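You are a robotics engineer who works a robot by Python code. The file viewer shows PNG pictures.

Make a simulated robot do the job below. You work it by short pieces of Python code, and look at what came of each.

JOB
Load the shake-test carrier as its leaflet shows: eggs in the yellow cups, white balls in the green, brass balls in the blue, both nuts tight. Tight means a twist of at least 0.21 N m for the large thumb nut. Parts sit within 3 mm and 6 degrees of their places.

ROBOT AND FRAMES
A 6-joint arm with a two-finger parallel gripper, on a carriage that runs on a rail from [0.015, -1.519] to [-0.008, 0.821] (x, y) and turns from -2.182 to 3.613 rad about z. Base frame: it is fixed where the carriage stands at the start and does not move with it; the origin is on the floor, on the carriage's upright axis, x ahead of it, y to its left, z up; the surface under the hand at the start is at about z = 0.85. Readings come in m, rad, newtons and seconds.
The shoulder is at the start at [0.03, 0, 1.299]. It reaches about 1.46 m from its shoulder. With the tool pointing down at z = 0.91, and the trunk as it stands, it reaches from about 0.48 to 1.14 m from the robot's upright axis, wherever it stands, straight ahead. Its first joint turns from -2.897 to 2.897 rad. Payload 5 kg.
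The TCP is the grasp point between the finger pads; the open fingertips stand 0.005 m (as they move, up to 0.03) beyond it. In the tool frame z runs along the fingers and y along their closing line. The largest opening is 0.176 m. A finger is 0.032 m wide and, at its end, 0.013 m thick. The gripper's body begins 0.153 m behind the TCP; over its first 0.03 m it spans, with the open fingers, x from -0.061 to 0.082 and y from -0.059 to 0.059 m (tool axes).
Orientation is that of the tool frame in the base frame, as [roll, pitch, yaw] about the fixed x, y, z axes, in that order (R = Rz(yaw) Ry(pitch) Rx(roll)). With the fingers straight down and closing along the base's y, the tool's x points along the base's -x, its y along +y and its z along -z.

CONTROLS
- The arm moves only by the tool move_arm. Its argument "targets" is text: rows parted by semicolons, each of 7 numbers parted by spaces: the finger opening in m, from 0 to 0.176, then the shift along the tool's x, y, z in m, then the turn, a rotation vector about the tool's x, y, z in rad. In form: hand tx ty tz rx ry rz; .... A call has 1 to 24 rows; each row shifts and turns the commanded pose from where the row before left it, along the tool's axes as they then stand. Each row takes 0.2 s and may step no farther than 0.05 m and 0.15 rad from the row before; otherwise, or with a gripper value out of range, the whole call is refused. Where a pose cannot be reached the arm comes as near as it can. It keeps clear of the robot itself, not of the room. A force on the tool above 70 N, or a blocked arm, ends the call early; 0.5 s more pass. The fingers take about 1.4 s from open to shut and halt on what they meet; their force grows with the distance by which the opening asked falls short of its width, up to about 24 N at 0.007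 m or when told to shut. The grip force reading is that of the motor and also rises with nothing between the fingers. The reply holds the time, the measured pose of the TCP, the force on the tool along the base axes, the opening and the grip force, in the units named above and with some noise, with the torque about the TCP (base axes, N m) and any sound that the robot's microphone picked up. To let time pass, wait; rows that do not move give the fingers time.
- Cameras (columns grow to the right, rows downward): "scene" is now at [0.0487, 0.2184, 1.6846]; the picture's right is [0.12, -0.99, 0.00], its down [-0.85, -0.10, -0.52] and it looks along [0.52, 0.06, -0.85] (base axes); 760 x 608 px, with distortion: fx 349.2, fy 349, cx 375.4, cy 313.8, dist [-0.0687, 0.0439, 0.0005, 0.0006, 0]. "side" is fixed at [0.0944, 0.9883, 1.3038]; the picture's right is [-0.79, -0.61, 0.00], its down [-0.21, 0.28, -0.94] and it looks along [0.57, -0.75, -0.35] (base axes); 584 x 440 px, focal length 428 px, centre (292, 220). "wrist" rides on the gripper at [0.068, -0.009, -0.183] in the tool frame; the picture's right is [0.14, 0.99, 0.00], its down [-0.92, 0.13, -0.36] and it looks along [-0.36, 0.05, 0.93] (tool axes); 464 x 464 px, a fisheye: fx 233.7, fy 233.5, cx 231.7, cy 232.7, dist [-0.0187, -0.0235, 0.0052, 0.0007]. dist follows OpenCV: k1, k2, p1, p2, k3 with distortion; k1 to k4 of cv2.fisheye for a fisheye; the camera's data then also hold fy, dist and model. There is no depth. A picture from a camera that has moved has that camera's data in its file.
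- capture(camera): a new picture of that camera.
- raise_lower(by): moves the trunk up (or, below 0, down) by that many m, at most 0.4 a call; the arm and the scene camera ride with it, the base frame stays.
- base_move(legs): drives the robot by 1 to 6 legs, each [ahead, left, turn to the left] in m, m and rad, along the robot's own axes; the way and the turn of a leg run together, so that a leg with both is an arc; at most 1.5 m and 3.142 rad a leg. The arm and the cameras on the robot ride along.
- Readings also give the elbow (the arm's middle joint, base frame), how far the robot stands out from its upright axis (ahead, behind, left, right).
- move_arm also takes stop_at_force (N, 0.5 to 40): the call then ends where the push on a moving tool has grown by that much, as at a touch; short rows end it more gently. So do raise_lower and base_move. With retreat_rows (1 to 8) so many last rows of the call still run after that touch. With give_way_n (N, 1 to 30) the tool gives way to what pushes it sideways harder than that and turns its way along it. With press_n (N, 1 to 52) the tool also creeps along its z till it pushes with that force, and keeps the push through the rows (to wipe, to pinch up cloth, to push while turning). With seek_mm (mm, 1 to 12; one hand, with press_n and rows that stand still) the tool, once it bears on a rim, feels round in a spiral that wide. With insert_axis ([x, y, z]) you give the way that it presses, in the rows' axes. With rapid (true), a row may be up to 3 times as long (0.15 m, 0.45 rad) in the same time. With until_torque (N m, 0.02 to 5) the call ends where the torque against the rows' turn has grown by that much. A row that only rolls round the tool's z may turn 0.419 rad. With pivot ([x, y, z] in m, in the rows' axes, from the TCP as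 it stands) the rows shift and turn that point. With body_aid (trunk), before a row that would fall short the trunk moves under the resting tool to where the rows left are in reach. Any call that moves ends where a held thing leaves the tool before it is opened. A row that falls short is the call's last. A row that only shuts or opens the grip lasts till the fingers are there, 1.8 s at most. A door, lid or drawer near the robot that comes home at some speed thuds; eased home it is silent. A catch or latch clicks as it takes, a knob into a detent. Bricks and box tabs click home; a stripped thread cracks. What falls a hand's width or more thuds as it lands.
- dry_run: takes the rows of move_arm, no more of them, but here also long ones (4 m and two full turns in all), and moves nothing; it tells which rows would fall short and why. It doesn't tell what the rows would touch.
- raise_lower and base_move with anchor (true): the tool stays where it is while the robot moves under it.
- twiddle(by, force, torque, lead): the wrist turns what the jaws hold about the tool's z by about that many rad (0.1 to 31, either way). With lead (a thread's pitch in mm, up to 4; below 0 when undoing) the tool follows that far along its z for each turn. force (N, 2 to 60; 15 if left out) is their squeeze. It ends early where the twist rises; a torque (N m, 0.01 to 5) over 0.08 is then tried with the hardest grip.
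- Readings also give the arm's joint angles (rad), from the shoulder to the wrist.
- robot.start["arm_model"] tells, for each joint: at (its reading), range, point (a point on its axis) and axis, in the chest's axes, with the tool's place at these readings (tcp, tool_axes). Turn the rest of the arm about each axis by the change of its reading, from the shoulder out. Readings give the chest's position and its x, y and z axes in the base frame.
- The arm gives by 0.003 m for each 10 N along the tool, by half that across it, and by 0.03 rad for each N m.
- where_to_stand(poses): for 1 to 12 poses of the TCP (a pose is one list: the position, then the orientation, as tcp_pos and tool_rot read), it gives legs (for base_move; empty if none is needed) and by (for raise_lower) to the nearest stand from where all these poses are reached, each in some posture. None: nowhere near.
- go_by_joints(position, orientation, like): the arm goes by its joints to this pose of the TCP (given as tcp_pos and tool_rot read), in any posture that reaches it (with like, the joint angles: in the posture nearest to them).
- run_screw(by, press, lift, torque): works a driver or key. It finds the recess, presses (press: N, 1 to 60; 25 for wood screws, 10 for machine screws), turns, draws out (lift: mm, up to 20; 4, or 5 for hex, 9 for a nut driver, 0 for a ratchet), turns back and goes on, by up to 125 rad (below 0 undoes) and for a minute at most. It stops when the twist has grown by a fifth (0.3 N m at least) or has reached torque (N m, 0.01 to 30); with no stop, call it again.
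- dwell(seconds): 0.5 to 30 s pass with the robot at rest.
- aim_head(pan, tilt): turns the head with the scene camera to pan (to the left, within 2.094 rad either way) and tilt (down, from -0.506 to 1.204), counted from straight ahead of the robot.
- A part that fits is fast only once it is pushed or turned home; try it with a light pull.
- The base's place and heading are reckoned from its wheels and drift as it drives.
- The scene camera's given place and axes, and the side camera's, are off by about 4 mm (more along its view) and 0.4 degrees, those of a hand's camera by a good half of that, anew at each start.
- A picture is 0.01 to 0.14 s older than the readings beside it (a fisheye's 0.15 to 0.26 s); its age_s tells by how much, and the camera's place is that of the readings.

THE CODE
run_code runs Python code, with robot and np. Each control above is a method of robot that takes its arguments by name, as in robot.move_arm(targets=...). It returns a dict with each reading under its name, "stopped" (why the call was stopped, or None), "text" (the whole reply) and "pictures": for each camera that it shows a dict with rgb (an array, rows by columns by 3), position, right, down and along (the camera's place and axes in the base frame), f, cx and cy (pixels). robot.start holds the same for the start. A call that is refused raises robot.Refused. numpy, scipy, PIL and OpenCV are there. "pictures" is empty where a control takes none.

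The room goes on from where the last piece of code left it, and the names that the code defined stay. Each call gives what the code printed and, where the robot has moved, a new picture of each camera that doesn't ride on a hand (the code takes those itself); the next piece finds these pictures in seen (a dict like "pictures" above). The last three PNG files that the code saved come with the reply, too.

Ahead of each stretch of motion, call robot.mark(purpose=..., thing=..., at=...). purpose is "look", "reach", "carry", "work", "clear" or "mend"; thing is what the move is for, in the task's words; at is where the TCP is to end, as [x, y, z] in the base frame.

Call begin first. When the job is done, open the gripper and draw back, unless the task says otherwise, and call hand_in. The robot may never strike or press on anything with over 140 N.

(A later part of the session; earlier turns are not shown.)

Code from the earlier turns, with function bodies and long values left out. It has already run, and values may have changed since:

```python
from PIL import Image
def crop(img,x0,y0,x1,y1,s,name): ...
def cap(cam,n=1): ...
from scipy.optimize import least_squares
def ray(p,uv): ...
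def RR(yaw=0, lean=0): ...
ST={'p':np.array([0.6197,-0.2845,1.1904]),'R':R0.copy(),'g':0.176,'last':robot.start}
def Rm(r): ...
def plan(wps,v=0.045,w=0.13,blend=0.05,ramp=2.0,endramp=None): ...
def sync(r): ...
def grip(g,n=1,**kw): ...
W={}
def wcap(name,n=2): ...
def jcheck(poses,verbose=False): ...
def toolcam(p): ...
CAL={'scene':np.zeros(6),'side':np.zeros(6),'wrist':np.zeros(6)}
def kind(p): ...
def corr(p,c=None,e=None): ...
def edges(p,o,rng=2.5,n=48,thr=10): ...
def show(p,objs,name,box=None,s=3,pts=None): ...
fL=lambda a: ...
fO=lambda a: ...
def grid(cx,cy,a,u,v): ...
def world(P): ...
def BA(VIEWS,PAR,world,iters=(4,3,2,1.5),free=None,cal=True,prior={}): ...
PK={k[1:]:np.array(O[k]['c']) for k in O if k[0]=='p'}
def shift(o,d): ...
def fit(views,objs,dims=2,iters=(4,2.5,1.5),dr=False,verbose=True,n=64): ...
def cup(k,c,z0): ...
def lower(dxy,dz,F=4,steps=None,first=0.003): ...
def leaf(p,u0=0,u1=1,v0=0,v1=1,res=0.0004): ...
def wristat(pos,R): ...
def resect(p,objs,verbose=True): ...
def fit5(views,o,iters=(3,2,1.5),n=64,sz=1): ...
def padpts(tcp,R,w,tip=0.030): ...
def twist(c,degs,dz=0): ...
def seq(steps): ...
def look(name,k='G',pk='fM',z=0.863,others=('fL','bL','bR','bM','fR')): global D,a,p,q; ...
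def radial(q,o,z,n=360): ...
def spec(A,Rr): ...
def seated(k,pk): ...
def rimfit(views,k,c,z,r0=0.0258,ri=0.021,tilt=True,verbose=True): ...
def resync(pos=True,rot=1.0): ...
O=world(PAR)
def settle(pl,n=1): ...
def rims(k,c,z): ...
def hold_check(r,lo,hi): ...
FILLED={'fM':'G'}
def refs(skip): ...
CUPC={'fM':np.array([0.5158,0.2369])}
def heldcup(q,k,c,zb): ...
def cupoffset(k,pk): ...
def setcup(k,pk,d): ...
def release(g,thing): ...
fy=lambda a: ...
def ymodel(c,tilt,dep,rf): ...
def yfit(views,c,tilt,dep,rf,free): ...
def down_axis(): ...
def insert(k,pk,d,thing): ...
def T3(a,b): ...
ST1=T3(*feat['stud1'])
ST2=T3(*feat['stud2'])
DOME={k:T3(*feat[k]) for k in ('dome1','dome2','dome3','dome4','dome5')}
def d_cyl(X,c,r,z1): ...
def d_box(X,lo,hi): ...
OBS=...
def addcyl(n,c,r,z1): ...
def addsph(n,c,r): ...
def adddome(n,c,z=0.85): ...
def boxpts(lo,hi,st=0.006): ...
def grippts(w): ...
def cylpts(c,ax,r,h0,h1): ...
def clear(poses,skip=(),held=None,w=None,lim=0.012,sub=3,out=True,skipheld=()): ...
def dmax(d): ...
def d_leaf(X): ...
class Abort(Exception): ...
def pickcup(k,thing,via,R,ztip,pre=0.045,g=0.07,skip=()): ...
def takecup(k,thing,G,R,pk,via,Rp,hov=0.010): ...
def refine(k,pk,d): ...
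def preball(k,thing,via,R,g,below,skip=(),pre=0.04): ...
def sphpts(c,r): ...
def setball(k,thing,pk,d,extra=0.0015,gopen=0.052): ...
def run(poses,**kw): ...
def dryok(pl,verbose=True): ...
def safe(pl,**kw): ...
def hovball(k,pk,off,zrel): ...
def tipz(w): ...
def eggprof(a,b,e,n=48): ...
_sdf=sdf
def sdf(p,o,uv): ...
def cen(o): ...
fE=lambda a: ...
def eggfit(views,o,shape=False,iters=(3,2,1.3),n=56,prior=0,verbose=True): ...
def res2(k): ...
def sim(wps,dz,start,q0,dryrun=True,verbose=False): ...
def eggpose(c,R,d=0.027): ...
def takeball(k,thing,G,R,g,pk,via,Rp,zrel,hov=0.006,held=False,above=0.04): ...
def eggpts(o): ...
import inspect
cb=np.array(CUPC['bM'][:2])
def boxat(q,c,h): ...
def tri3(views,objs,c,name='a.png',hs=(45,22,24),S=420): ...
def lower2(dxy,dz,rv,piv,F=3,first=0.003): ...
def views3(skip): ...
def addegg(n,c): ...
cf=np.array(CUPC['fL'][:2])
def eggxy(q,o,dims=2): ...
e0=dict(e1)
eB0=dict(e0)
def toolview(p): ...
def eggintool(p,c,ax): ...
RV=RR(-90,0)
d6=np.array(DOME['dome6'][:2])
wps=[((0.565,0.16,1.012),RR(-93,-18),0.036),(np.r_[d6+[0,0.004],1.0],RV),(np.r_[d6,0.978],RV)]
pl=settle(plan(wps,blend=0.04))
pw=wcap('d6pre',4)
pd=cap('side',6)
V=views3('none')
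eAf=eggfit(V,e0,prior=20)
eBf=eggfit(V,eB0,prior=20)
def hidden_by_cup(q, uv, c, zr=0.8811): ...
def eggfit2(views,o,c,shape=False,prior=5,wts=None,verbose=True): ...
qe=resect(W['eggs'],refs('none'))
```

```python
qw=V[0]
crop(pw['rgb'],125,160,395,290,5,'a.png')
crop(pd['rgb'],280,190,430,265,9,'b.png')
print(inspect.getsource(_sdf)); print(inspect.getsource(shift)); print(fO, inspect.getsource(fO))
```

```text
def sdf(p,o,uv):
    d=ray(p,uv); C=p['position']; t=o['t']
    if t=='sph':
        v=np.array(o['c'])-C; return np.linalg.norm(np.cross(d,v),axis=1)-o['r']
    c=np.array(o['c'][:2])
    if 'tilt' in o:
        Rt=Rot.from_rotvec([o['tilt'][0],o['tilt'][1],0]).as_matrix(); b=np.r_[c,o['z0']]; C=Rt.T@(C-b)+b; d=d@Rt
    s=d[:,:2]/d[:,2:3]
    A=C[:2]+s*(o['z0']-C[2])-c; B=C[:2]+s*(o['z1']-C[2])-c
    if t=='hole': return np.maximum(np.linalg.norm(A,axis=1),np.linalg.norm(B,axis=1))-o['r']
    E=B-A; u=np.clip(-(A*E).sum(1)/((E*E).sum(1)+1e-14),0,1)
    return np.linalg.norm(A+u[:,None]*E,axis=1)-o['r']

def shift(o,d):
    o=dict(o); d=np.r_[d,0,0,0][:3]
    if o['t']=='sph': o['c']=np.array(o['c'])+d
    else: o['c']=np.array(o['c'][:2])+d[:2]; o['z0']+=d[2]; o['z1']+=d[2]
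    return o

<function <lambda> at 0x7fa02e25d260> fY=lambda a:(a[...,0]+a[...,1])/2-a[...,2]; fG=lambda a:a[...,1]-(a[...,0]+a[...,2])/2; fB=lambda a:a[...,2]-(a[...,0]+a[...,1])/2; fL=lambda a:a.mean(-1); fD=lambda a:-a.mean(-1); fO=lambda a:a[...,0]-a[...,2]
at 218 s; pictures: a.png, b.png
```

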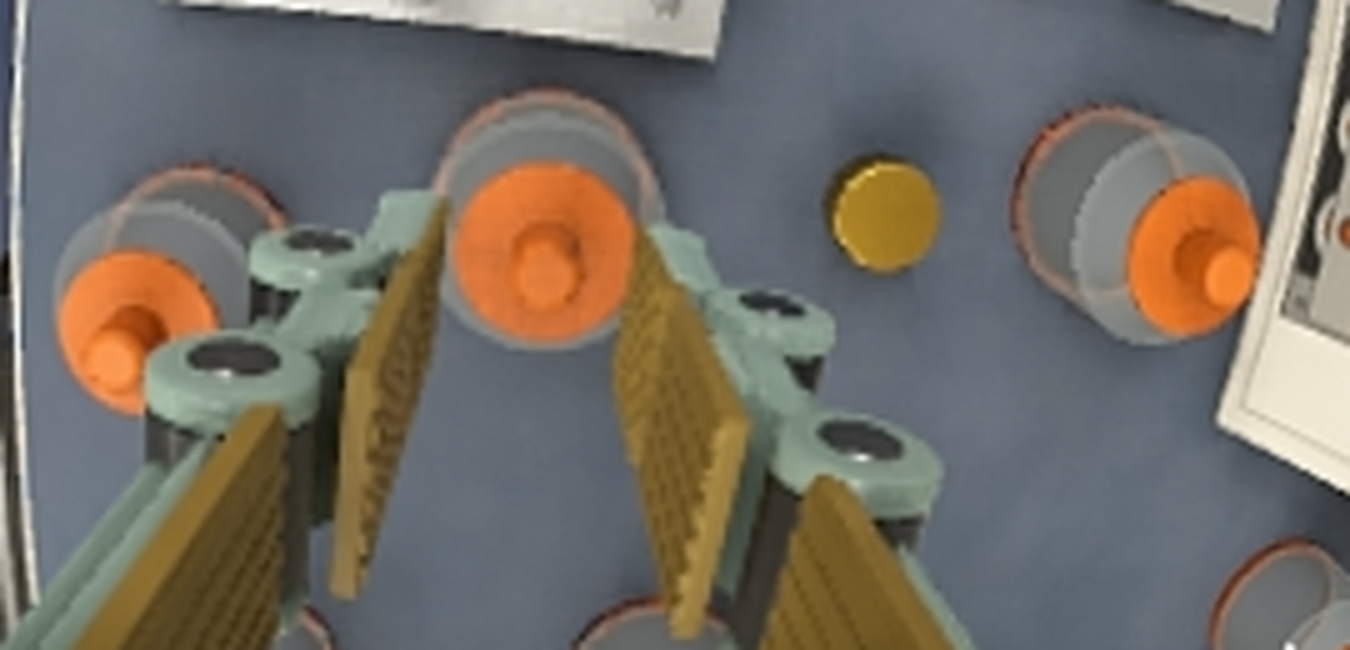

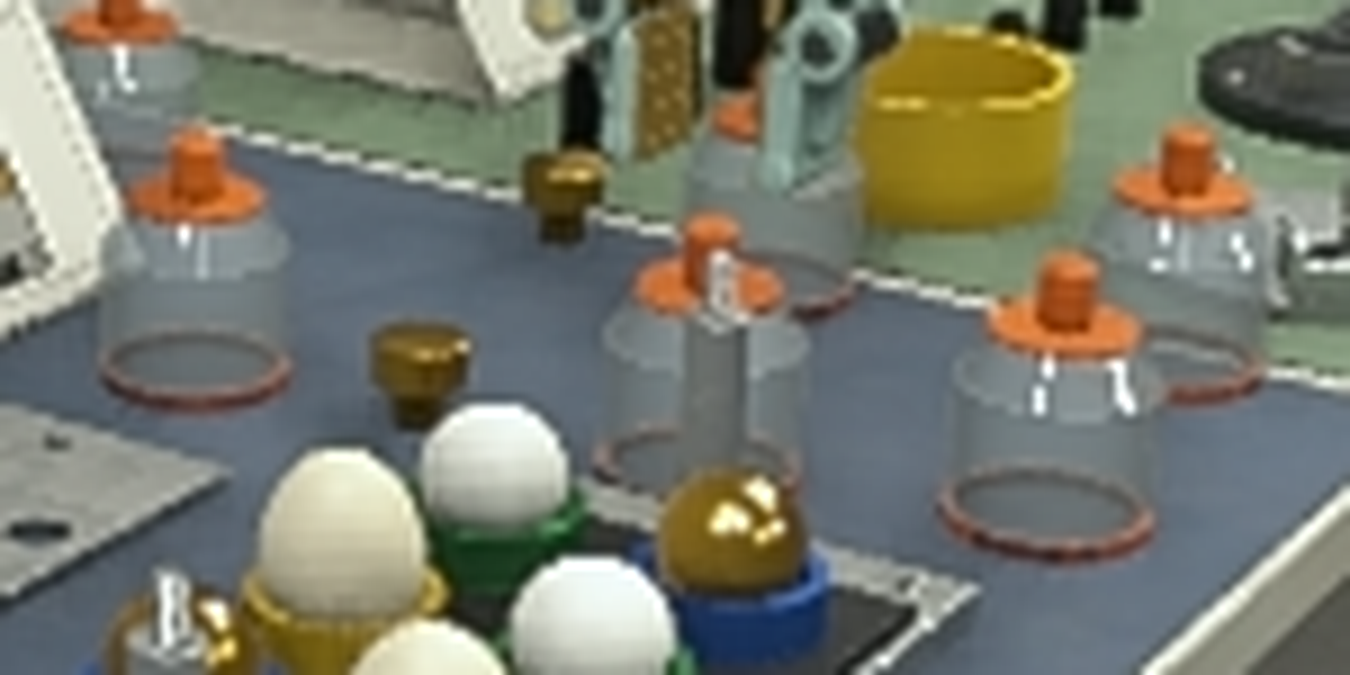

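```python
def domeobjs(c,z=0.85,G=None):
    G=G or DG; c=np.array(c[:2])
    cap_=dict(t='cyl',c=c,z0=z+G['zc']-0.002,z1=z+G['zc'],r=G['rc'],f=fO)
    ring=dict(t='cyl',c=c,z0=z,z1=z+0.003,r=G['rb'],f=fO)
    knob=dict(t='cyl',c=c,z0=z+G['zk'],z1=z+G['zk'],r=G['rk'],f=fL)
    return [cap_,ring,knob]
DG=dict(zc=0.061,rc=0.0205,rb=0.0305,zk=0.078,rk=0.007)
qo=corr(W['over']); qh=resect(W['eB_h'],refs('bM'))
VV=[V[0],qh,V[1],V[2]]
res={}
for nm in ('dome1','dome2','dome6','dome3'):
    o=domeobjs(DOME[nm])
    print(nm); x,L=fit(VV,o[0],dims=3,dr=True,iters=(3,2,1.3)); print('  cap',L[0]['c'].round(4),round(L[0]['z1'],4),round(L[0]['r'],4))
    o=domeobjs(L[0]['c']); x,L2=fit(VV,o[1],dims=2,dr=True,iters=(2,1.5,1.2)); print('  ring',L2[0]['c'].round(4),round(L2[0]['r'],4))
    res[nm]=[L[0],L2[0],o[2]]
objs=sum(res.values(),[])
show(V[0],objs,'a.png',(125,160,395,290),5); show(V[2],objs,'b.png',(280,190,430,265),9)
```

```text
fit mm [-0.79 -1.34  1.77] n 369 inl 302 med -0.01 mad 0.30
dome1
  fit mm [ 4.33 -1.52 -3.5   0.44] n 176 inl 166 med 0.01 mad 0.15
  cap [0.7552 0.0742] 0.9075 0.0209
  fit mm [-1.73  0.12  0.1 ] n 100 inl 69 med 0.17 mad 0.51
  ring [0.7535 0.0743] 0.0306
dome2
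  fit mm [ 0.06 -0.14 -3.03  0.45] n 216 inl 215 med 0.01 mad 0.19
  cap [0.4926 0.0154] 0.908 0.021
  fit mm [0.21 0.25 0.18] n 147 inl 107 med 0.11 mad 0.49
  ring [0.4928 0.0157] 0.0307
dome6
  fit mm [ 1.62 -2.36 -2.21  0.4 ] n 211 inl 197 med 0.00 mad 0.21
  cap [0.5883 0.0486] 0.9088 0.0209
  fit mm [-0.38 -0.22  0.44] n 131 inl 104 med 0.03 mad 0.41
  ring [0.5879 0.0484] 0.0309
dome3
  fit mm [-0.07 -0.78 -3.37  0.08] n 189 inl 170 med 0.03 mad 0.30
  cap [ 0.5126 -0.1185] 0.9076 0.0206
  fit mm [-0.78  1.5   0.44] n 102 inl 72 med 0.03 mad 0.43
  ring [ 0.5118 -0.117 ] 0.0309
at 218 s; pictures: a.png, b.png
```

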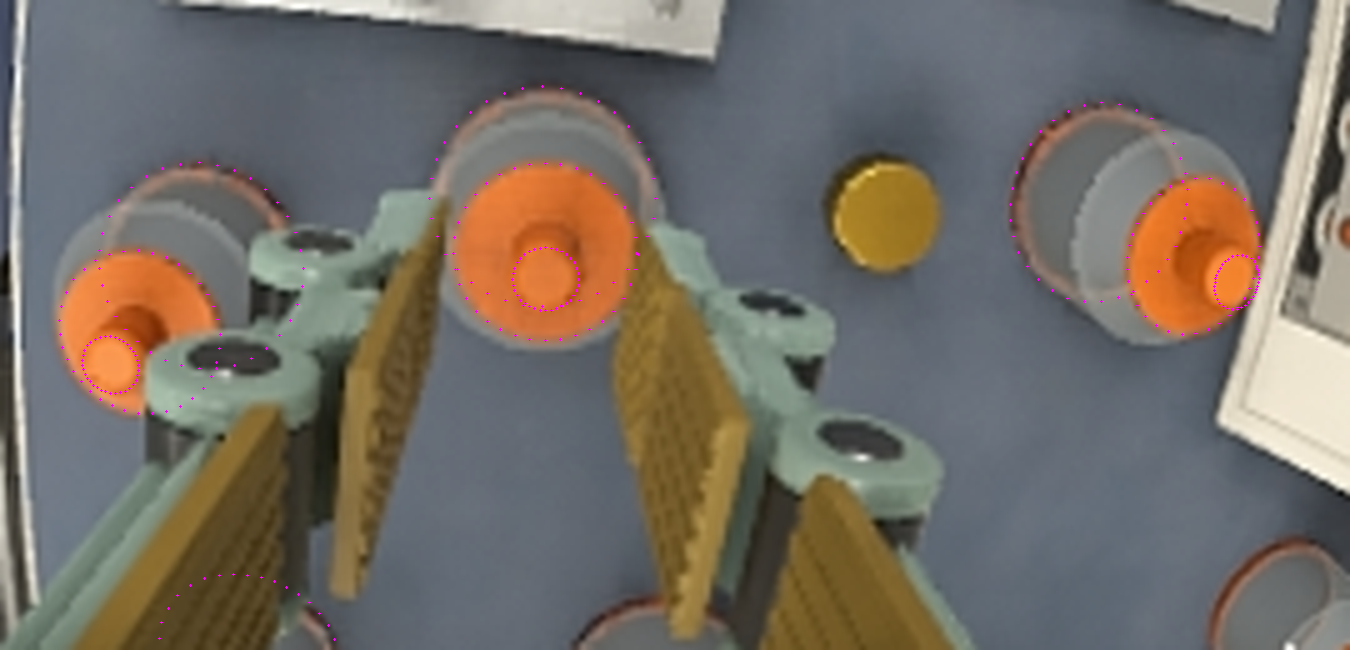

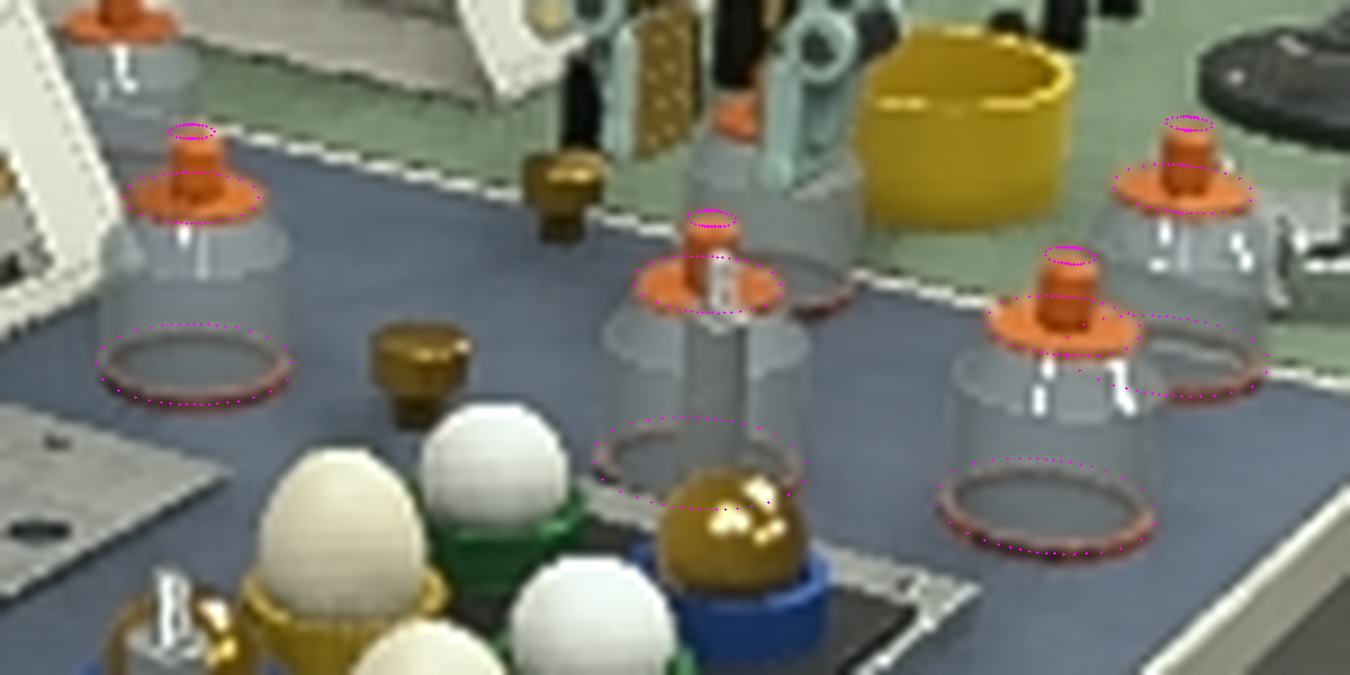

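```python
DG=dict(zc=0.058,rc=0.021,rb=0.031,zk=0.076,rk=0.007)
def adddome(n,c,z=0.85): OBS[n]=lambda X,c=np.array(c[:2]),z=z:np.minimum(np.minimum(d_cyl(X,c,0.0315,z+0.044),d_cyl(X,c,0.026,z+0.052)),np.minimum(d_cyl(X,c,0.0212,z+0.0585),d_cyl(X,c,0.008,z+0.077)))
for nm in res: DOME[nm]=np.r_[res[nm][0]['c'],0.926]
DOME['dome1'][:2]=[0.7543,0.0743]
for nm in DOME: adddome(nm,DOME[nm])
def domepts(c,z):
    return np.vstack([np.c_[c[0]+r*np.cos(a),c[1]+r*np.sin(a),np.full(len(a),z+h)] for a in [np.linspace(0,2*np.pi,36,endpoint=False)] for r,h in ((0.031,0),(0.028,0),(0.031,0.01),(0.031,0.02),(0.031,0.03),(0.031,0.043),(0.026,0.052),(0.021,0.058))])
def domeintool(p,c0=None,verbose=True):
    # dome measured in the picture, with the hand upright; returns base xy and foot z in the reading frame
    q=corr(p); R=p['R']; tc=wristat(p['tcp'],R); 
    for k in ('position','right','down','along'): q[k]=tc[k]
    return q
ZG=0.9435
tg=np.array([0.5881,0.0481,ZG])
pl=plan([(np.r_[tg[:2],0.965],RV,0.03),(tg,RV)],v=0.022,blend=0.01); safe(pl,minc=0.002)
r=run(pl); r=grip(0.011,2); hold_check(r,0.012,0.02)
pw=wcap('d6held',3); q=corr(pw)
o=domeobjs(tg); x,L=fit(q,o[:1],dims=2); x2,L2=fit(q,o[1:2],dims=2,iters=(2.5,1.5)); print(L[0]['c'],L2[0]['c'],r['tcp_pos'])
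show(q,L+L2,'a.png',(172,160,292,280),7)
```

```text
rows 4 max joint step 0.03 min [-0.09  0.5   0.    2.28 -0.    0.31  1.66] max [-0.09  0.55  0.    2.29 -0.    0.36  1.66]
clear mm: {'dome6': (np.float64(3.0), 3)}
t 219.0 tcp [0.5878, 0.0483, 0.9442] err mm [-0.3  0.2  0.7] mrad [ 0.  1. -3.] F [-1.2, 0.8, 0.7] M [0.01, -0.04, -0.02] w 0.0296 gf 0.0 stop None
   > joints allow a turn about the tool's z of: [1.396, -4.712]
t 220.1 tcp [0.5879, 0.0483, 0.9441] err mm [-0.2  0.2  0.6] mrad [ 0.  1. -3.] F [0.2, -0.6, 0.2] M [0.03, 0.0, -0.03] w 0.0162 gf 13.7 stop None
   > mean force: [-0.19, 0.21, -0.08]
   > joints allow a turn about the tool's z of: [1.396, -4.712]
held True
  fit mm [-2.03 -0.18] n 26 inl 25 med 0.13 mad 0.22
  fit mm [-1.89 -0.74] n 36 inl 28 med -0.06 mad 0.28
[0.5861 0.0479] [0.5862 0.0474] [0.5879, 0.0483, 0.9441]
at 220 s; pictures: scene, side, a.png
```

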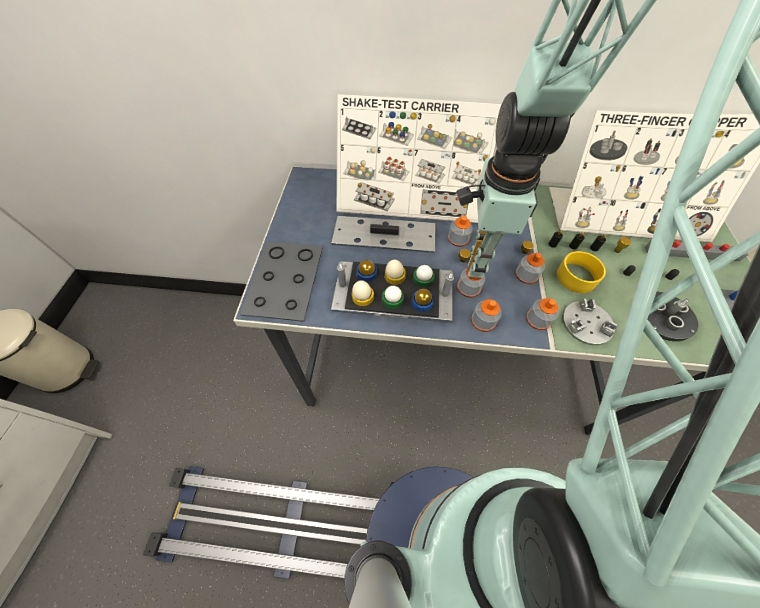

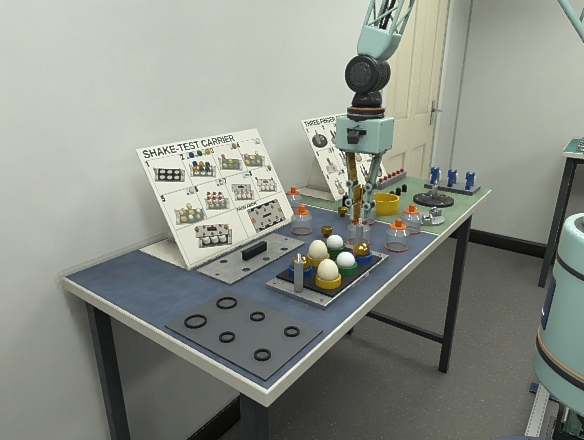

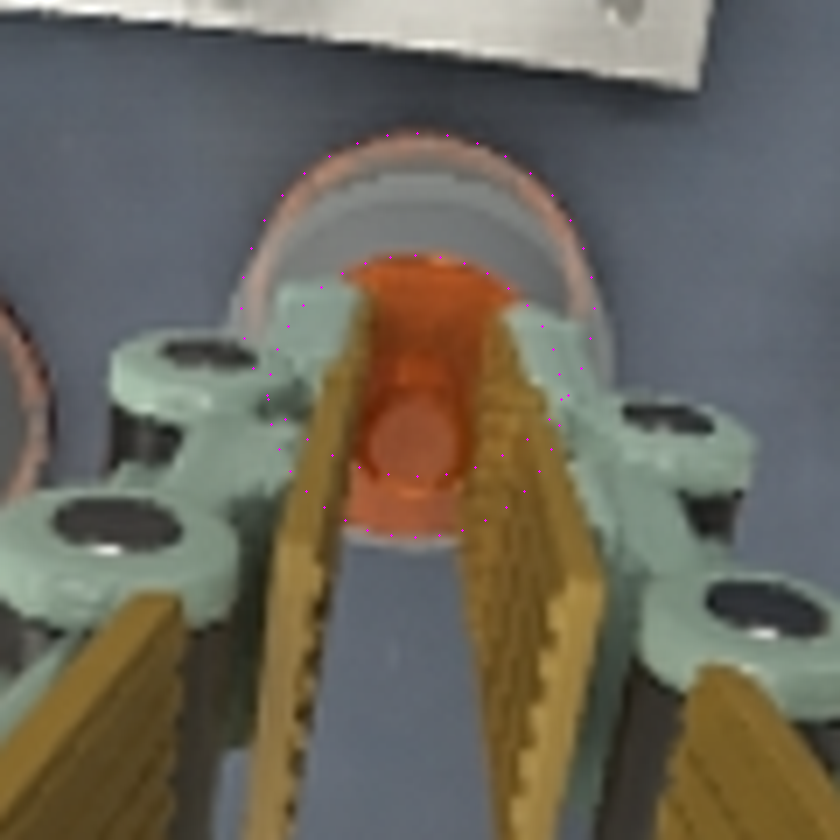

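```python
def ringT(p,zfoot):
    q=domeintool(p); o=domeobjs(p['tcp'],zfoot)
    x,L=fit(q,o[:1],dims=2,verbose=False); x2,L2=fit(q,o[1:2],dims=2,iters=(2.5,1.5),verbose=False); x3,L3=fit(q,o[:2],dims=2,iters=(2.5,1.5),verbose=False)
    f=lambda c,z:p['R'].T@(np.r_[c,z]-p['tcp'])
    a,b,c=f(L[0]['c'],zfoot+0.058),f(L2[0]['c'],zfoot),f(L3[0]['c'],zfoot); print('  in tool mm: cap',(a*1e3).round(1),'ring',(b*1e3).round(1),'both',(c*1e3).round(1)); return c
DT=ringT(pw,0.85)
def heldpts(DT): 
    P=domepts([0,0],0); return np.c_[P[:,0]+DT[0],P[:,1]+DT[1],DT[2]-P[:,2]]
def domehov(pk,DT,zf): return np.r_[PK[pk],zf]-RV@DT
OBS.pop('dome6'); HD=heldpts(DT); p0=ST['p']; hov=domehov('bL',DT,0.889)
wps=[(p0+[0.008,0,0.06],RV),((0.622,0.10,1.036),RV),(hov*[1,1,0]+[0.002,-0.005,1.036],RV),(hov,RV)]
pl=settle(plan(wps,blend=0.035)); safe(pl,held=HD,w=0.016,minc=0.004)
robot.mark(purpose='carry',thing='dome',at=list(domehov('bL',DT,0.865)))
r=run(pl)
pw=wcap('d6hov',3); ps=cap('scene',3); pd=cap('side',3); V=views3('none')
zf=r['tcp_pos'][2]-DT[2]; ringT(pw,zf)
o=domeobjs(PK['bL'],zf)
for q in V: x,L=fit(q,o[:2],dims=2,iters=(2.5,1.5))
tri3(V,o[:2]+rims('B',CUPC['bL'],0.8811),np.r_[PK['bL'],0.91],hs=(55,26,30),S=500); crop(pw['rgb'],0,0,464,464,2,'b.png')
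```

```text
in tool mm: cap [-0.2  0.4 36.1] ring [-1.1  0.5 94.1] both [-0.5  0.  94.1]
rows 12 max joint step 0.08 min [-0.51  0.44  0.    2.09 -0.    0.34  1.66] max [-0.09  0.55  0.    2.28 -0.    0.58  2.08]
clear mm: {'held>table': (np.float64(4.9), 0), 'held>ball_bL': (np.float64(7.2), 10), 'held>cup_bL': (np.float64(8.2), 10)}
t 222.7 tcp [0.5849, 0.309, 0.9844] err mm [-1.7 -1.3  1.3] mrad [ 0.  1. -3.] F [-0.6, 0.5, -1.0] M [0.01, -0.01, 0.0] w 0.0162 gf 13.6 stop None
   > joints allow a turn about the tool's z of: [0.873, -5.061]
  fit mm [ 1.3   2.4  -4.56] n 226 inl 145 med 0.11 mad 0.43
  in tool mm: cap [-0.1  0.1 36.1] ring [-1.  -0.1 94.1] both [-0.3  0.2 94.1]
  fit mm [-2.28 -3.3 ] n 22 inl 14 med -0.00 mad 0.33
  fit mm [-2.33 -1.48] n 71 inl 60 med 0.06 mad 0.17
  fit mm [-2.25 -0.36] n 71 inl 47 med -0.04 mad 0.41
at 223 s; pictures: scene, side, a.png, b.png
```

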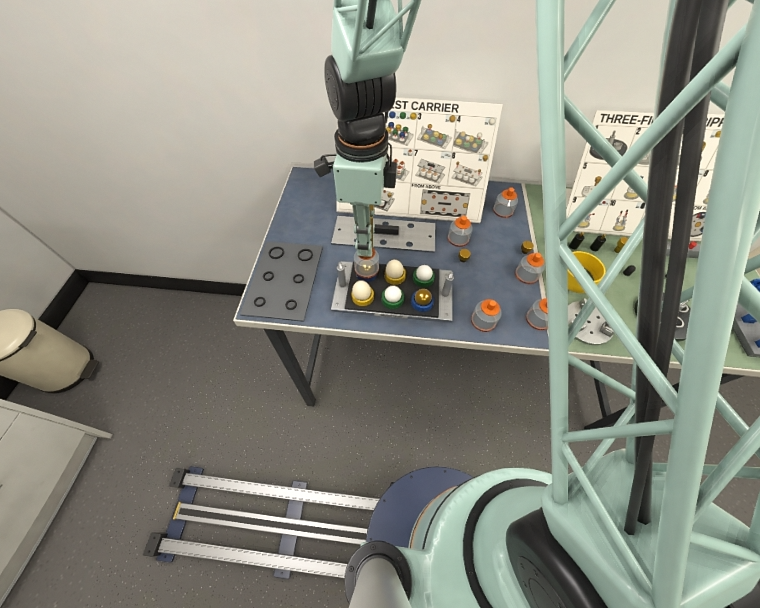

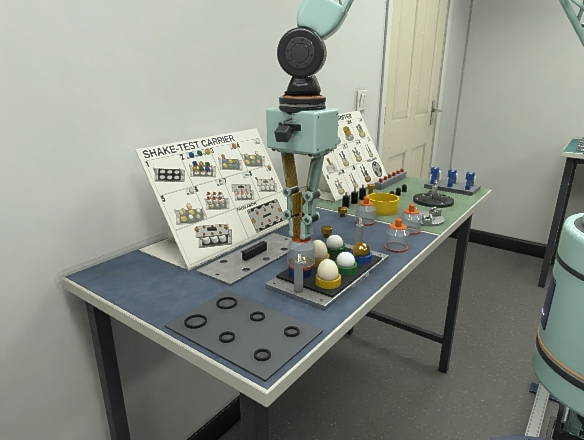

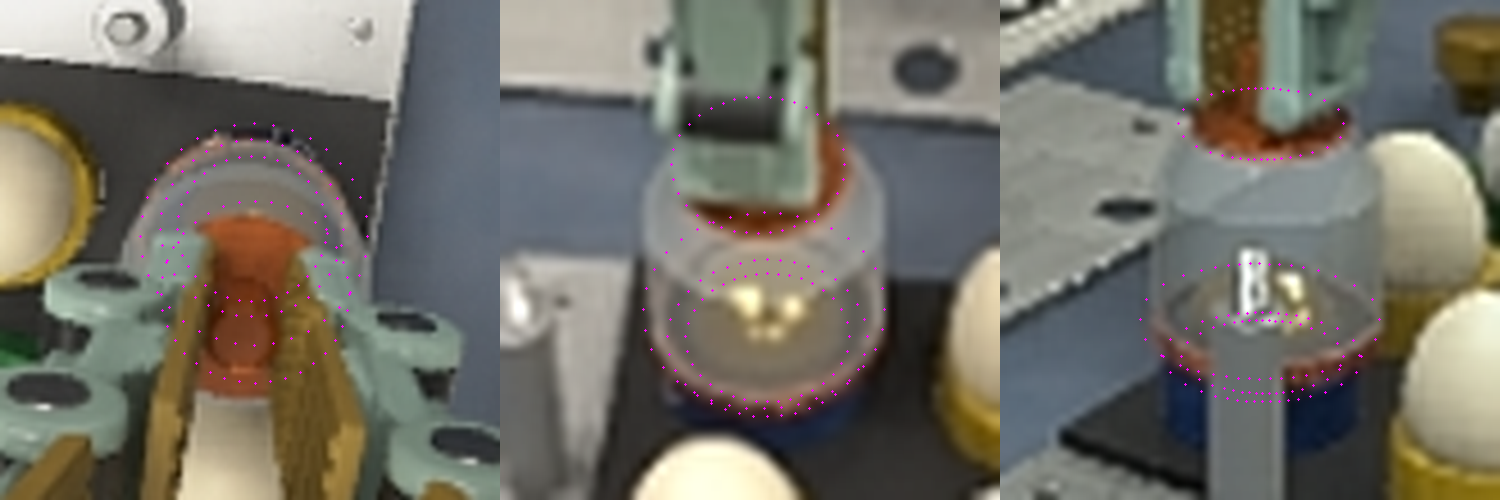

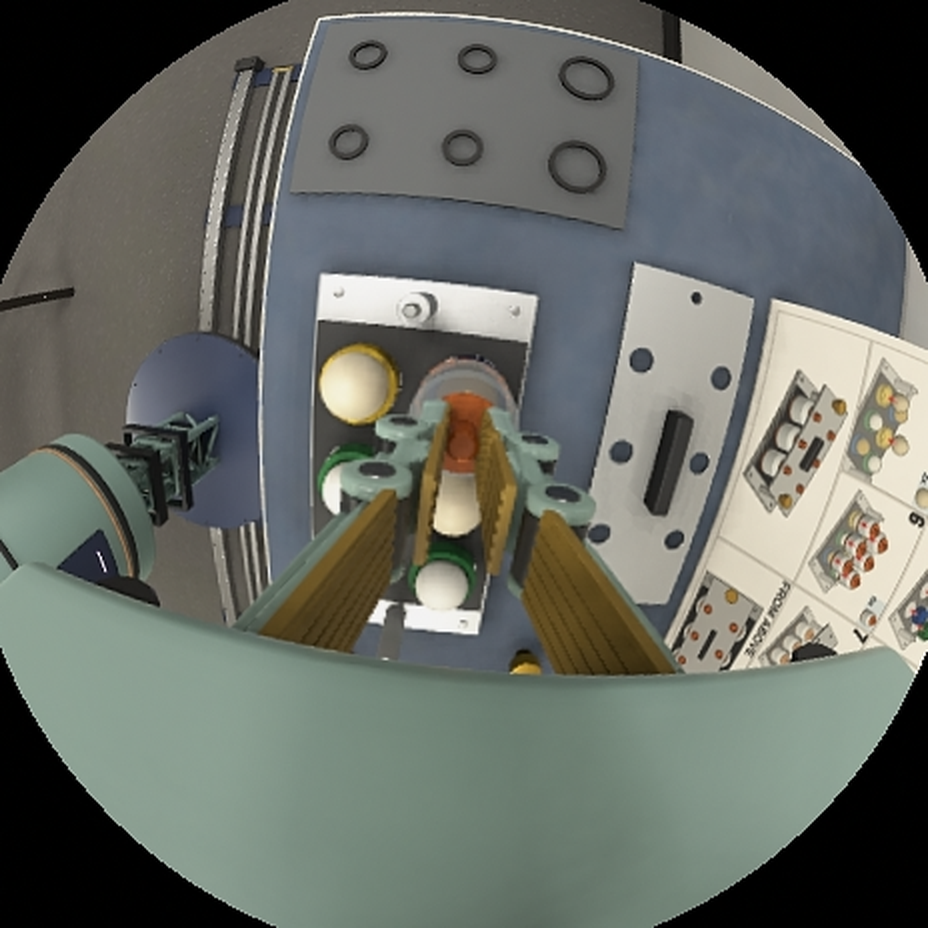

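```python
print(list(O.keys()))
HOL=[O[k] for k in O if k.startswith('h')]
DOMED={}
def refs2(skip):
    L=list(HOL) if PLATE_ON_TABLE else []
    for k,cn in FILLED.items():
        if k!=skip and k not in DOMED: L+=rims(cn,CUPC.get(k,PK[k]),0.8811)
    for k,c in DOMED.items():
        if k!=skip: L+=domeobjs(c,0.865)[:1]
    return L
PLATE_ON_TABLE=True
def views3(skip,verbose=True):
    Rf=refs2(skip); qw=resect(pw,Rf,verbose)
    qs=corr(ps); xs,_=fit(qs,Rf,dims=2,verbose=verbose); qs['position']=qs['position']-np.r_[xs,0]
    qd=corr(pd); xd,_=fit(qd,Rf,dims=2,verbose=verbose); qd['position']=qd['position']-np.r_[xd,0]
    return [qw,qs,qd]
V=views3('bL')
def domenow(V,pk,DT):
    # the held dome's foot in map coordinates: by the resected wrist camera, and by the two far cameras
    tc=toolcam(W['over']); Rn=pw['R']; c=V[0]['position']+Rn@(DT-tc['position']); print('  by wrist: off mm',((c[:2]-PK[pk])*1e3).round(1),'z %.4f'%c[2],'(reading %.4f)'%(pw['tcp']+Rn@DT)[2],' by joints',(((pw['tcp']+Rn@DT)[:2]-PK[pk])*1e3).round(1))
    o=domeobjs(PK[pk],c[2]); out=[c[:2]-PK[pk]]
    for q,n in zip(V[1:],('scene','side')):
        x,L=fit(q,o[:2],dims=2,iters=(2,1.3),verbose=False); print('  by',n,(x*1e3).round(1)); out.append(x)
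    x,L=fit(V[1:],o[:2],dims=3,iters=(2,1.3),verbose=False); print('  by both',(x*1e3).round(1))
    return c,out
DT=np.array([-0.0006,0.0002,0.0941])
c,offs=domenow(V,'bL',DT)
show(V[0],refs2('bL'),'a.png',(140,110,400,330),4)
```

```text
['whiteA', 'whiteB', 'brassA', 'brassB', 'Y1', 'Y2', 'G1', 'G2', 'B1', 'B2', 'pbL', 'hbL', 'pbM', 'hbM', 'pbR', 'hbR', 'pfL', 'hfL', 'pfM', 'hfM', 'pfR', 'hfR']
  fit mm [ 1.05  1.99 -5.06] n 604 inl 492 med 0.15 mad 0.39
  fit mm [-0.02  0.1 ] n 691 inl 601 med 0.16 mad 0.33
  fit mm [ 0.81 -0.92] n 625 inl 350 med 0.36 mad 0.64
  by wrist: off mm [-1.8 -1.3] z 0.8983 (reading 0.8903)  by joints [-1.6 -1.5]
  by scene [-8.4 -2.4]
  by side [9.8 7.1]
  by both [-14.6  -3.2   7.8]
at 223 s; pictures: a.png
```

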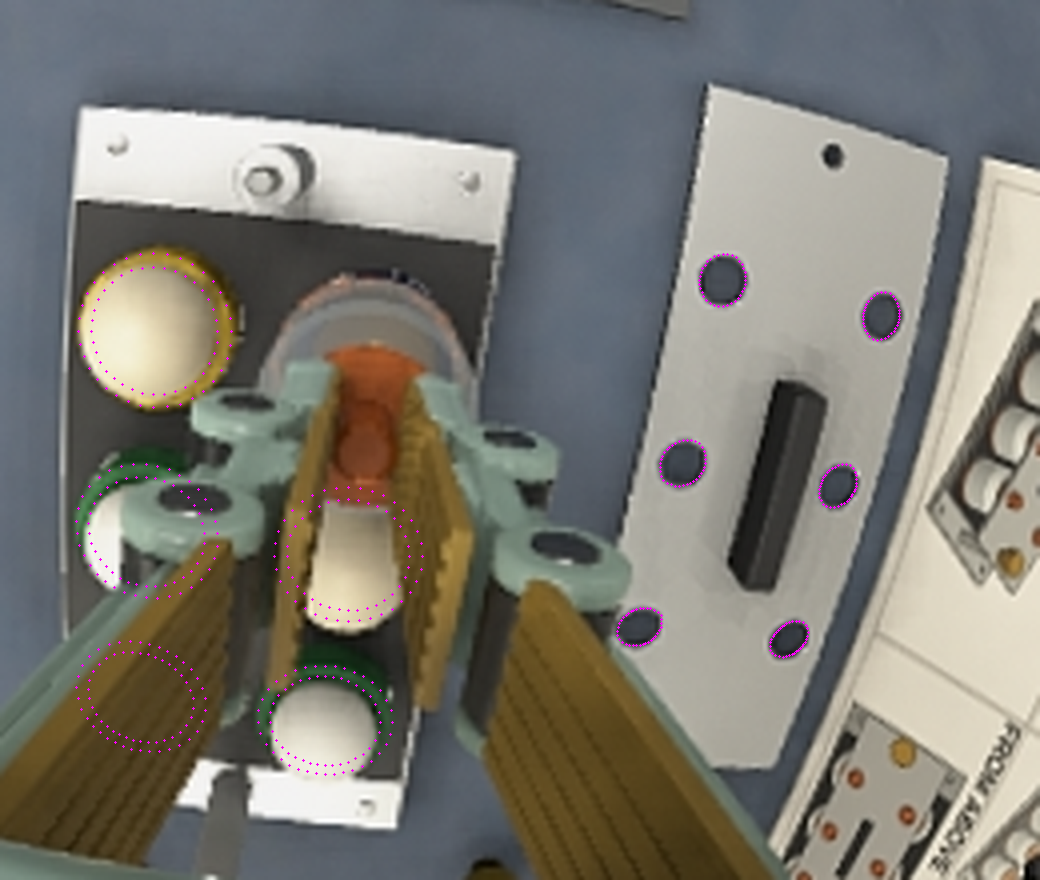

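```python
print(CAL, W['over'].get('age_s'), pw.get('age_s'))
TC=toolcam({**corr(W['over']),'R':W['over']['R'],'tcp':W['over']['tcp']}); print(TC['position'],toolcam(W['over'])['position'])
for nm in ('d6hov','d6held','d6pre','eggs'):
    p=W[nm]; t=toolcam({**corr(p)}); print(nm,t['position'].round(4),t['along'].round(4))
def domeintool(p):
    q=dict(p); R=p['R']; q['position']=p['tcp']+R@TC['position']
    for k in ('right','down','along'): q[k]=R@TC[k]
    return q
DT=ringT(W['d6held'],0.85)
r=robot.dwell(seconds=0.5); ST['last']=r
pw=wcap('d6hov2',3); ps=cap('scene',3); pd=cap('side',3); V=views3('bL')
def domenow(V,pk,DT):
    Rn=pw['R']; c=V[0]['position']+Rn@(DT-TC['position']); print('  by wrist: off mm',((c[:2]-PK[pk])*1e3).round(1),'z %.4f'%c[2],'(reading %.4f)'%(pw['tcp']+Rn@DT)[2],' by joints',(((pw['tcp']+Rn@DT)[:2]-PK[pk])*1e3).round(1))
    o=domeobjs(c[:2],c[2]); out=[c[:2]-PK[pk]]
    for q,n in zip(V[1:],('scene','side')):
        x,L=fit(q,o[:2],dims=2,iters=(1.5,1.1),verbose=False); print('  by',n,((x+out[0])*1e3).round(1)); out.append(x+out[0])
    x,L=fit(V[1:],o[:2],dims=3,iters=(1.5,1.1),verbose=False); print('  by both',((x+np.r_[out[0],0])*1e3).round(1))
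    return c,out
c,offs=domenow(V,'bL',DT)
```

```text
{'scene': array([-0.0015,  0.0019, -0.0032, -0.0047, -0.0018,  0.0023]), 'side': array([-0.0003,  0.0031, -0.0011, -0.0019,  0.005 ,  0.0023]), 'wrist': array([-0.0001, -0.0008, -0.0028, -0.0029, -0.0004, -0.0029])} 0.227 0.221
[ 0.0698 -0.0092 -0.1856] [ 0.0681 -0.0089 -0.1834]
d6hov [ 0.0703 -0.008  -0.1863] [-0.361   0.0496  0.9313]
d6held [ 0.0696 -0.0104 -0.187 ] [-0.3617  0.0495  0.931 ]
d6pre [ 0.0679 -0.01   -0.1855] [-0.3608  0.0502  0.9313]
eggs [ 0.07   -0.0107 -0.186 ] [-0.3601  0.0504  0.9316]
  in tool mm: cap [ 0.2 -0.  36.1] ring [-0.6  0.3 94.1] both [ 0.  -0.1 94.1]
  fit mm [0.09 0.7  0.55] n 589 inl 468 med 0.20 mad 0.42
  fit mm [ 0.02 -0.03] n 703 inl 605 med 0.17 mad 0.34
  fit mm [ 0.81 -0.91] n 626 inl 354 med 0.36 mad 0.64
  by wrist: off mm [-1.1 -1.2] z 0.8905 (reading 0.8904)  by joints [-2.2 -0.9]
  by scene [-2.9 -1.6]
  by side [-3.6  1.4]
  by both [-1.8 -1.4 -1.4]
at 223 s; pictures: scene, side
```

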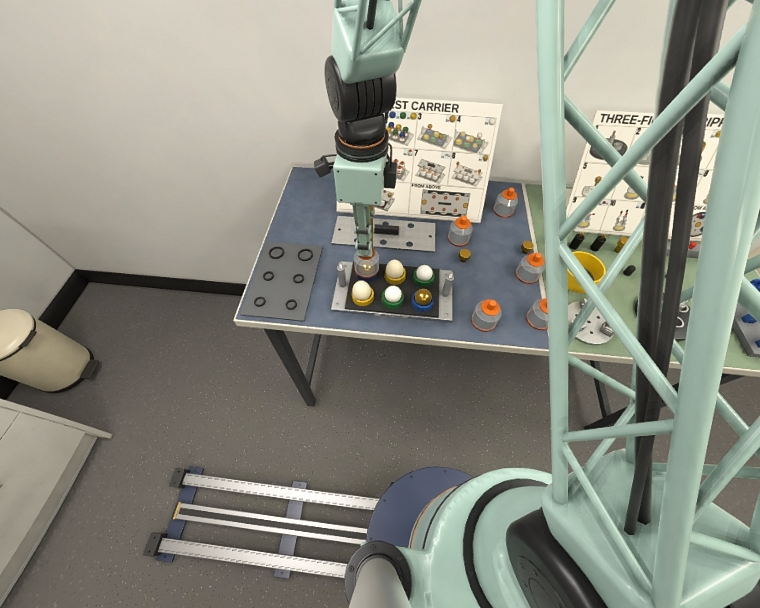

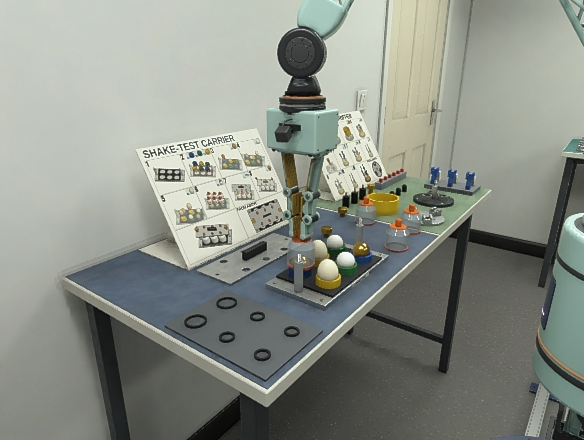

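```python
r=lower([0.0013,0.0011],0.0275,F=3); ST['R']=RV
pw=wcap('d6in',3); ps=cap('scene',3); pd=cap('side',3); V=views3('bL',False); c,offs=domenow(V,'bL',DT)
tri3(V,domeobjs(PK['bL'],0.865)[:2],np.r_[PK['bL'],0.895],hs=(55,26,30),S=500)
```

```text
t 225.2 tcp [0.5871, 0.3109, 0.963] err mm [-0.8 -0.5  7.4] mrad [ 0.  1. -3.] F [0.0, 0.5, 0.1] M [0.06, -0.03, 0.01] w 0.0162 gf 13.7 stop stopped in row 8: the force on the tool changed by as much as was asked; the commanded pose now lies on the row's line, as far along as the tool got
   > joints allow a turn about the tool's z of: [0.873, -5.061]
   > stopped in row 8: the force on the tool changed by as much as was asked; the commanded pose now lies on the row's line, as far along as the tool got
  by wrist: off mm [0.1 0.5] z 0.8680 (reading 0.8689)  by joints [0.3 1.1]
  by scene [-1.7 -0.1]
  by side [-1.3  1.7]
  by both [-0.8 -0.  -0.8]
at 225 s; pictures: scene, side, a.png
```

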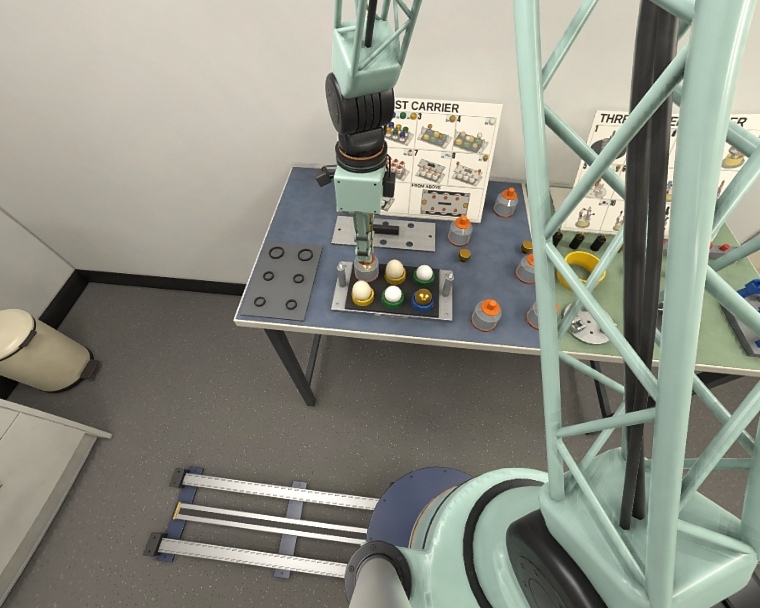

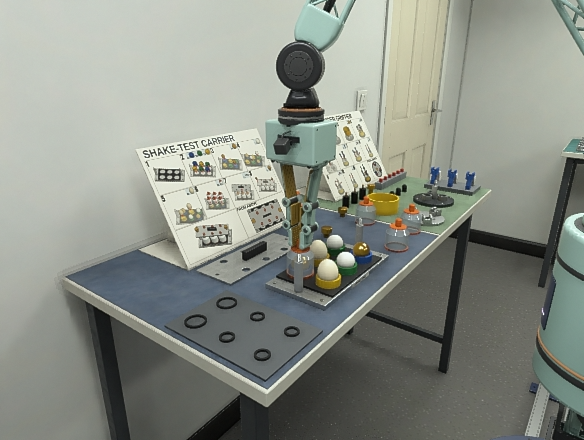

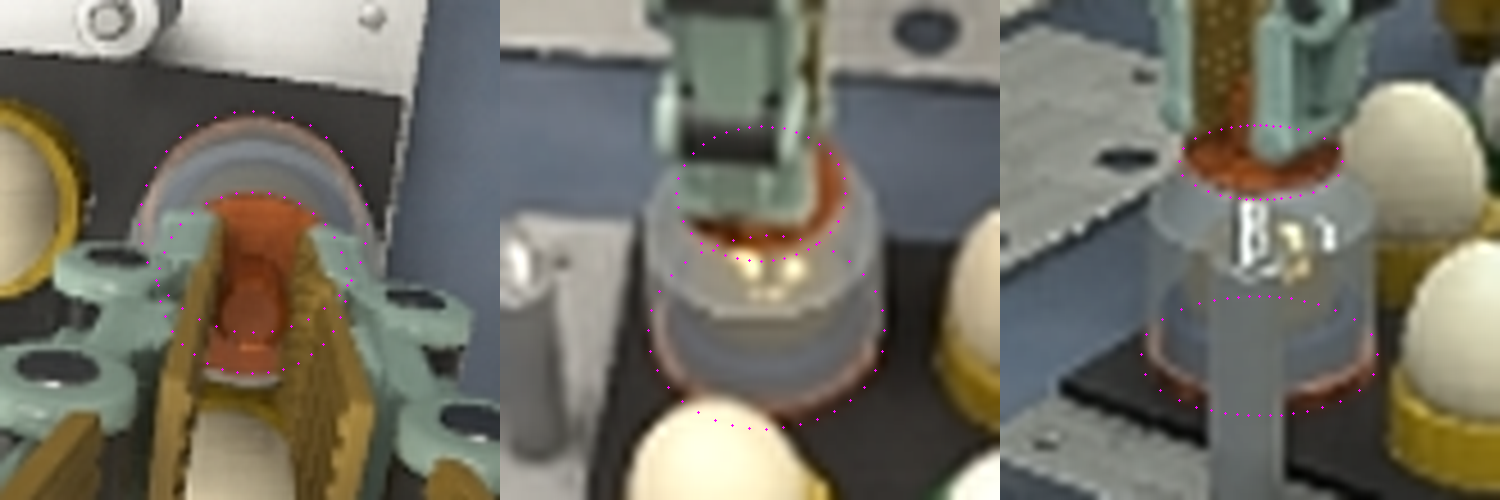

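```python
print(O['pbL'])
robot.mark(purpose='work',thing='dome',at=list(ST['p']-[0,0,0.003]))
r=grip(ST['g'],4,press_n=4); sync(r); ST['R']=RV
```

```text
{'t': 'hole', 'c': [np.float64(0.5866456568827734), np.float64(0.30987562425063614)], 'z0': np.float64(0.8595820005480481), 'z1': np.float64(0.8649675400499248), 'r': np.float64(0.026475057043947137), 'f': <function <lambda> at 0x7fa02e25d120>}
t 226.2 tcp [0.5869, 0.3106, 0.9628] err mm [-0.2 -0.3 -0.2] mrad [ 2. -1. -3.] F [1.5, 0.0, 2.7] M [0.07, -0.13, 0.0] w 0.0162 gf 13.8 stop None
   > mean force: [0.62, -0.73, 2.75]
   > joints allow a turn about the tool's z of: [0.873, -5.061]
at 226 s; pictures: scene, side
```

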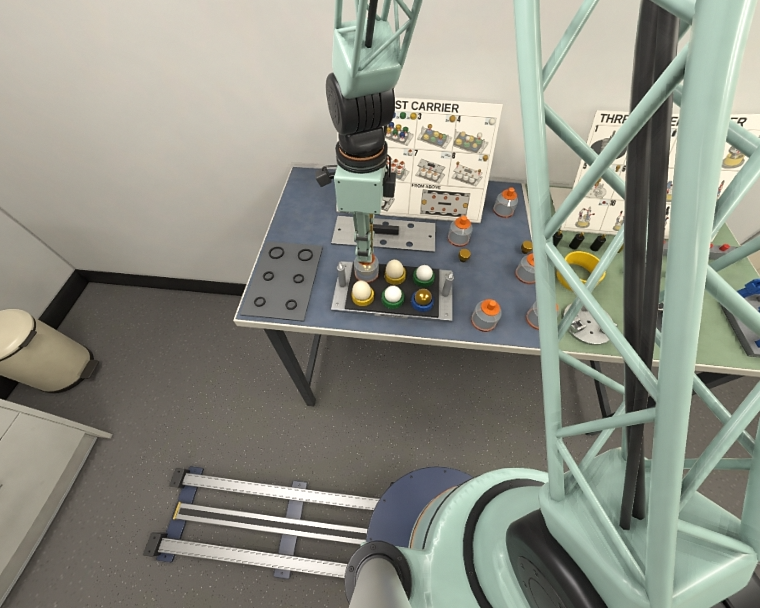

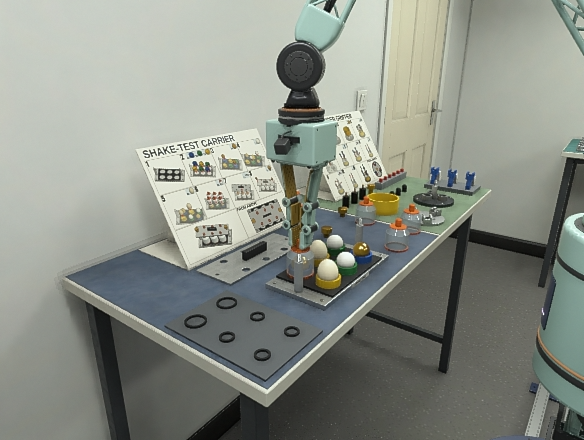

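```python
DOMED={}
VW=[resect(W[n],refs2('none'),False) for n in ('eB_l','d6pre','eggs','d6hov2')]
pd=cap('side',6); ps=cap('scene',6); V=views3('bL',False)
for nm,c in (('L',ST1),('R',ST2)):
    o=dict(t='cyl',c=np.array(c[:2]),z0=0.926,z1=0.926,r=0.009,f=fL)
    x,L=fit(VW,o,dims=3,dr=True,iters=(3,2,1.2)); print(nm,L[0]['c'].round(4),round(L[0]['z0'],4),round(L[0]['r'],4))
cc=np.array([0.5514,0.2377]); ca,sa=np.cos(0.0094),np.sin(0.0094)
def car(x,y,z): return np.array([cc[0]+ca*x-sa*y,cc[1]+sa*x+ca*y,z])
ims=[]
for q in (VW[0],VW[2],V[2]):
    ims.append(show(q,[],None,boxat(q,car(0.07,0.115,0.865) if q is not VW[0] else car(0.07,-0.115,0.865),20),12))
Image.fromarray(np.hstack(ims)).save('a.png')
crop(pd['rgb'],262,225,392,310,10,'b.png')
```

```text
fit mm [ 0.39  0.24 -0.4  -0.49] n 160 inl 125 med 0.01 mad 0.36
L [0.5501 0.3654] 0.9256 0.0085
  fit mm [ 1.22  0.48  0.18 -0.39] n 98 inl 81 med -0.03 mad 0.26
R [0.5527 0.1103] 0.9262 0.0086
at 226 s; pictures: a.png, b.png
```

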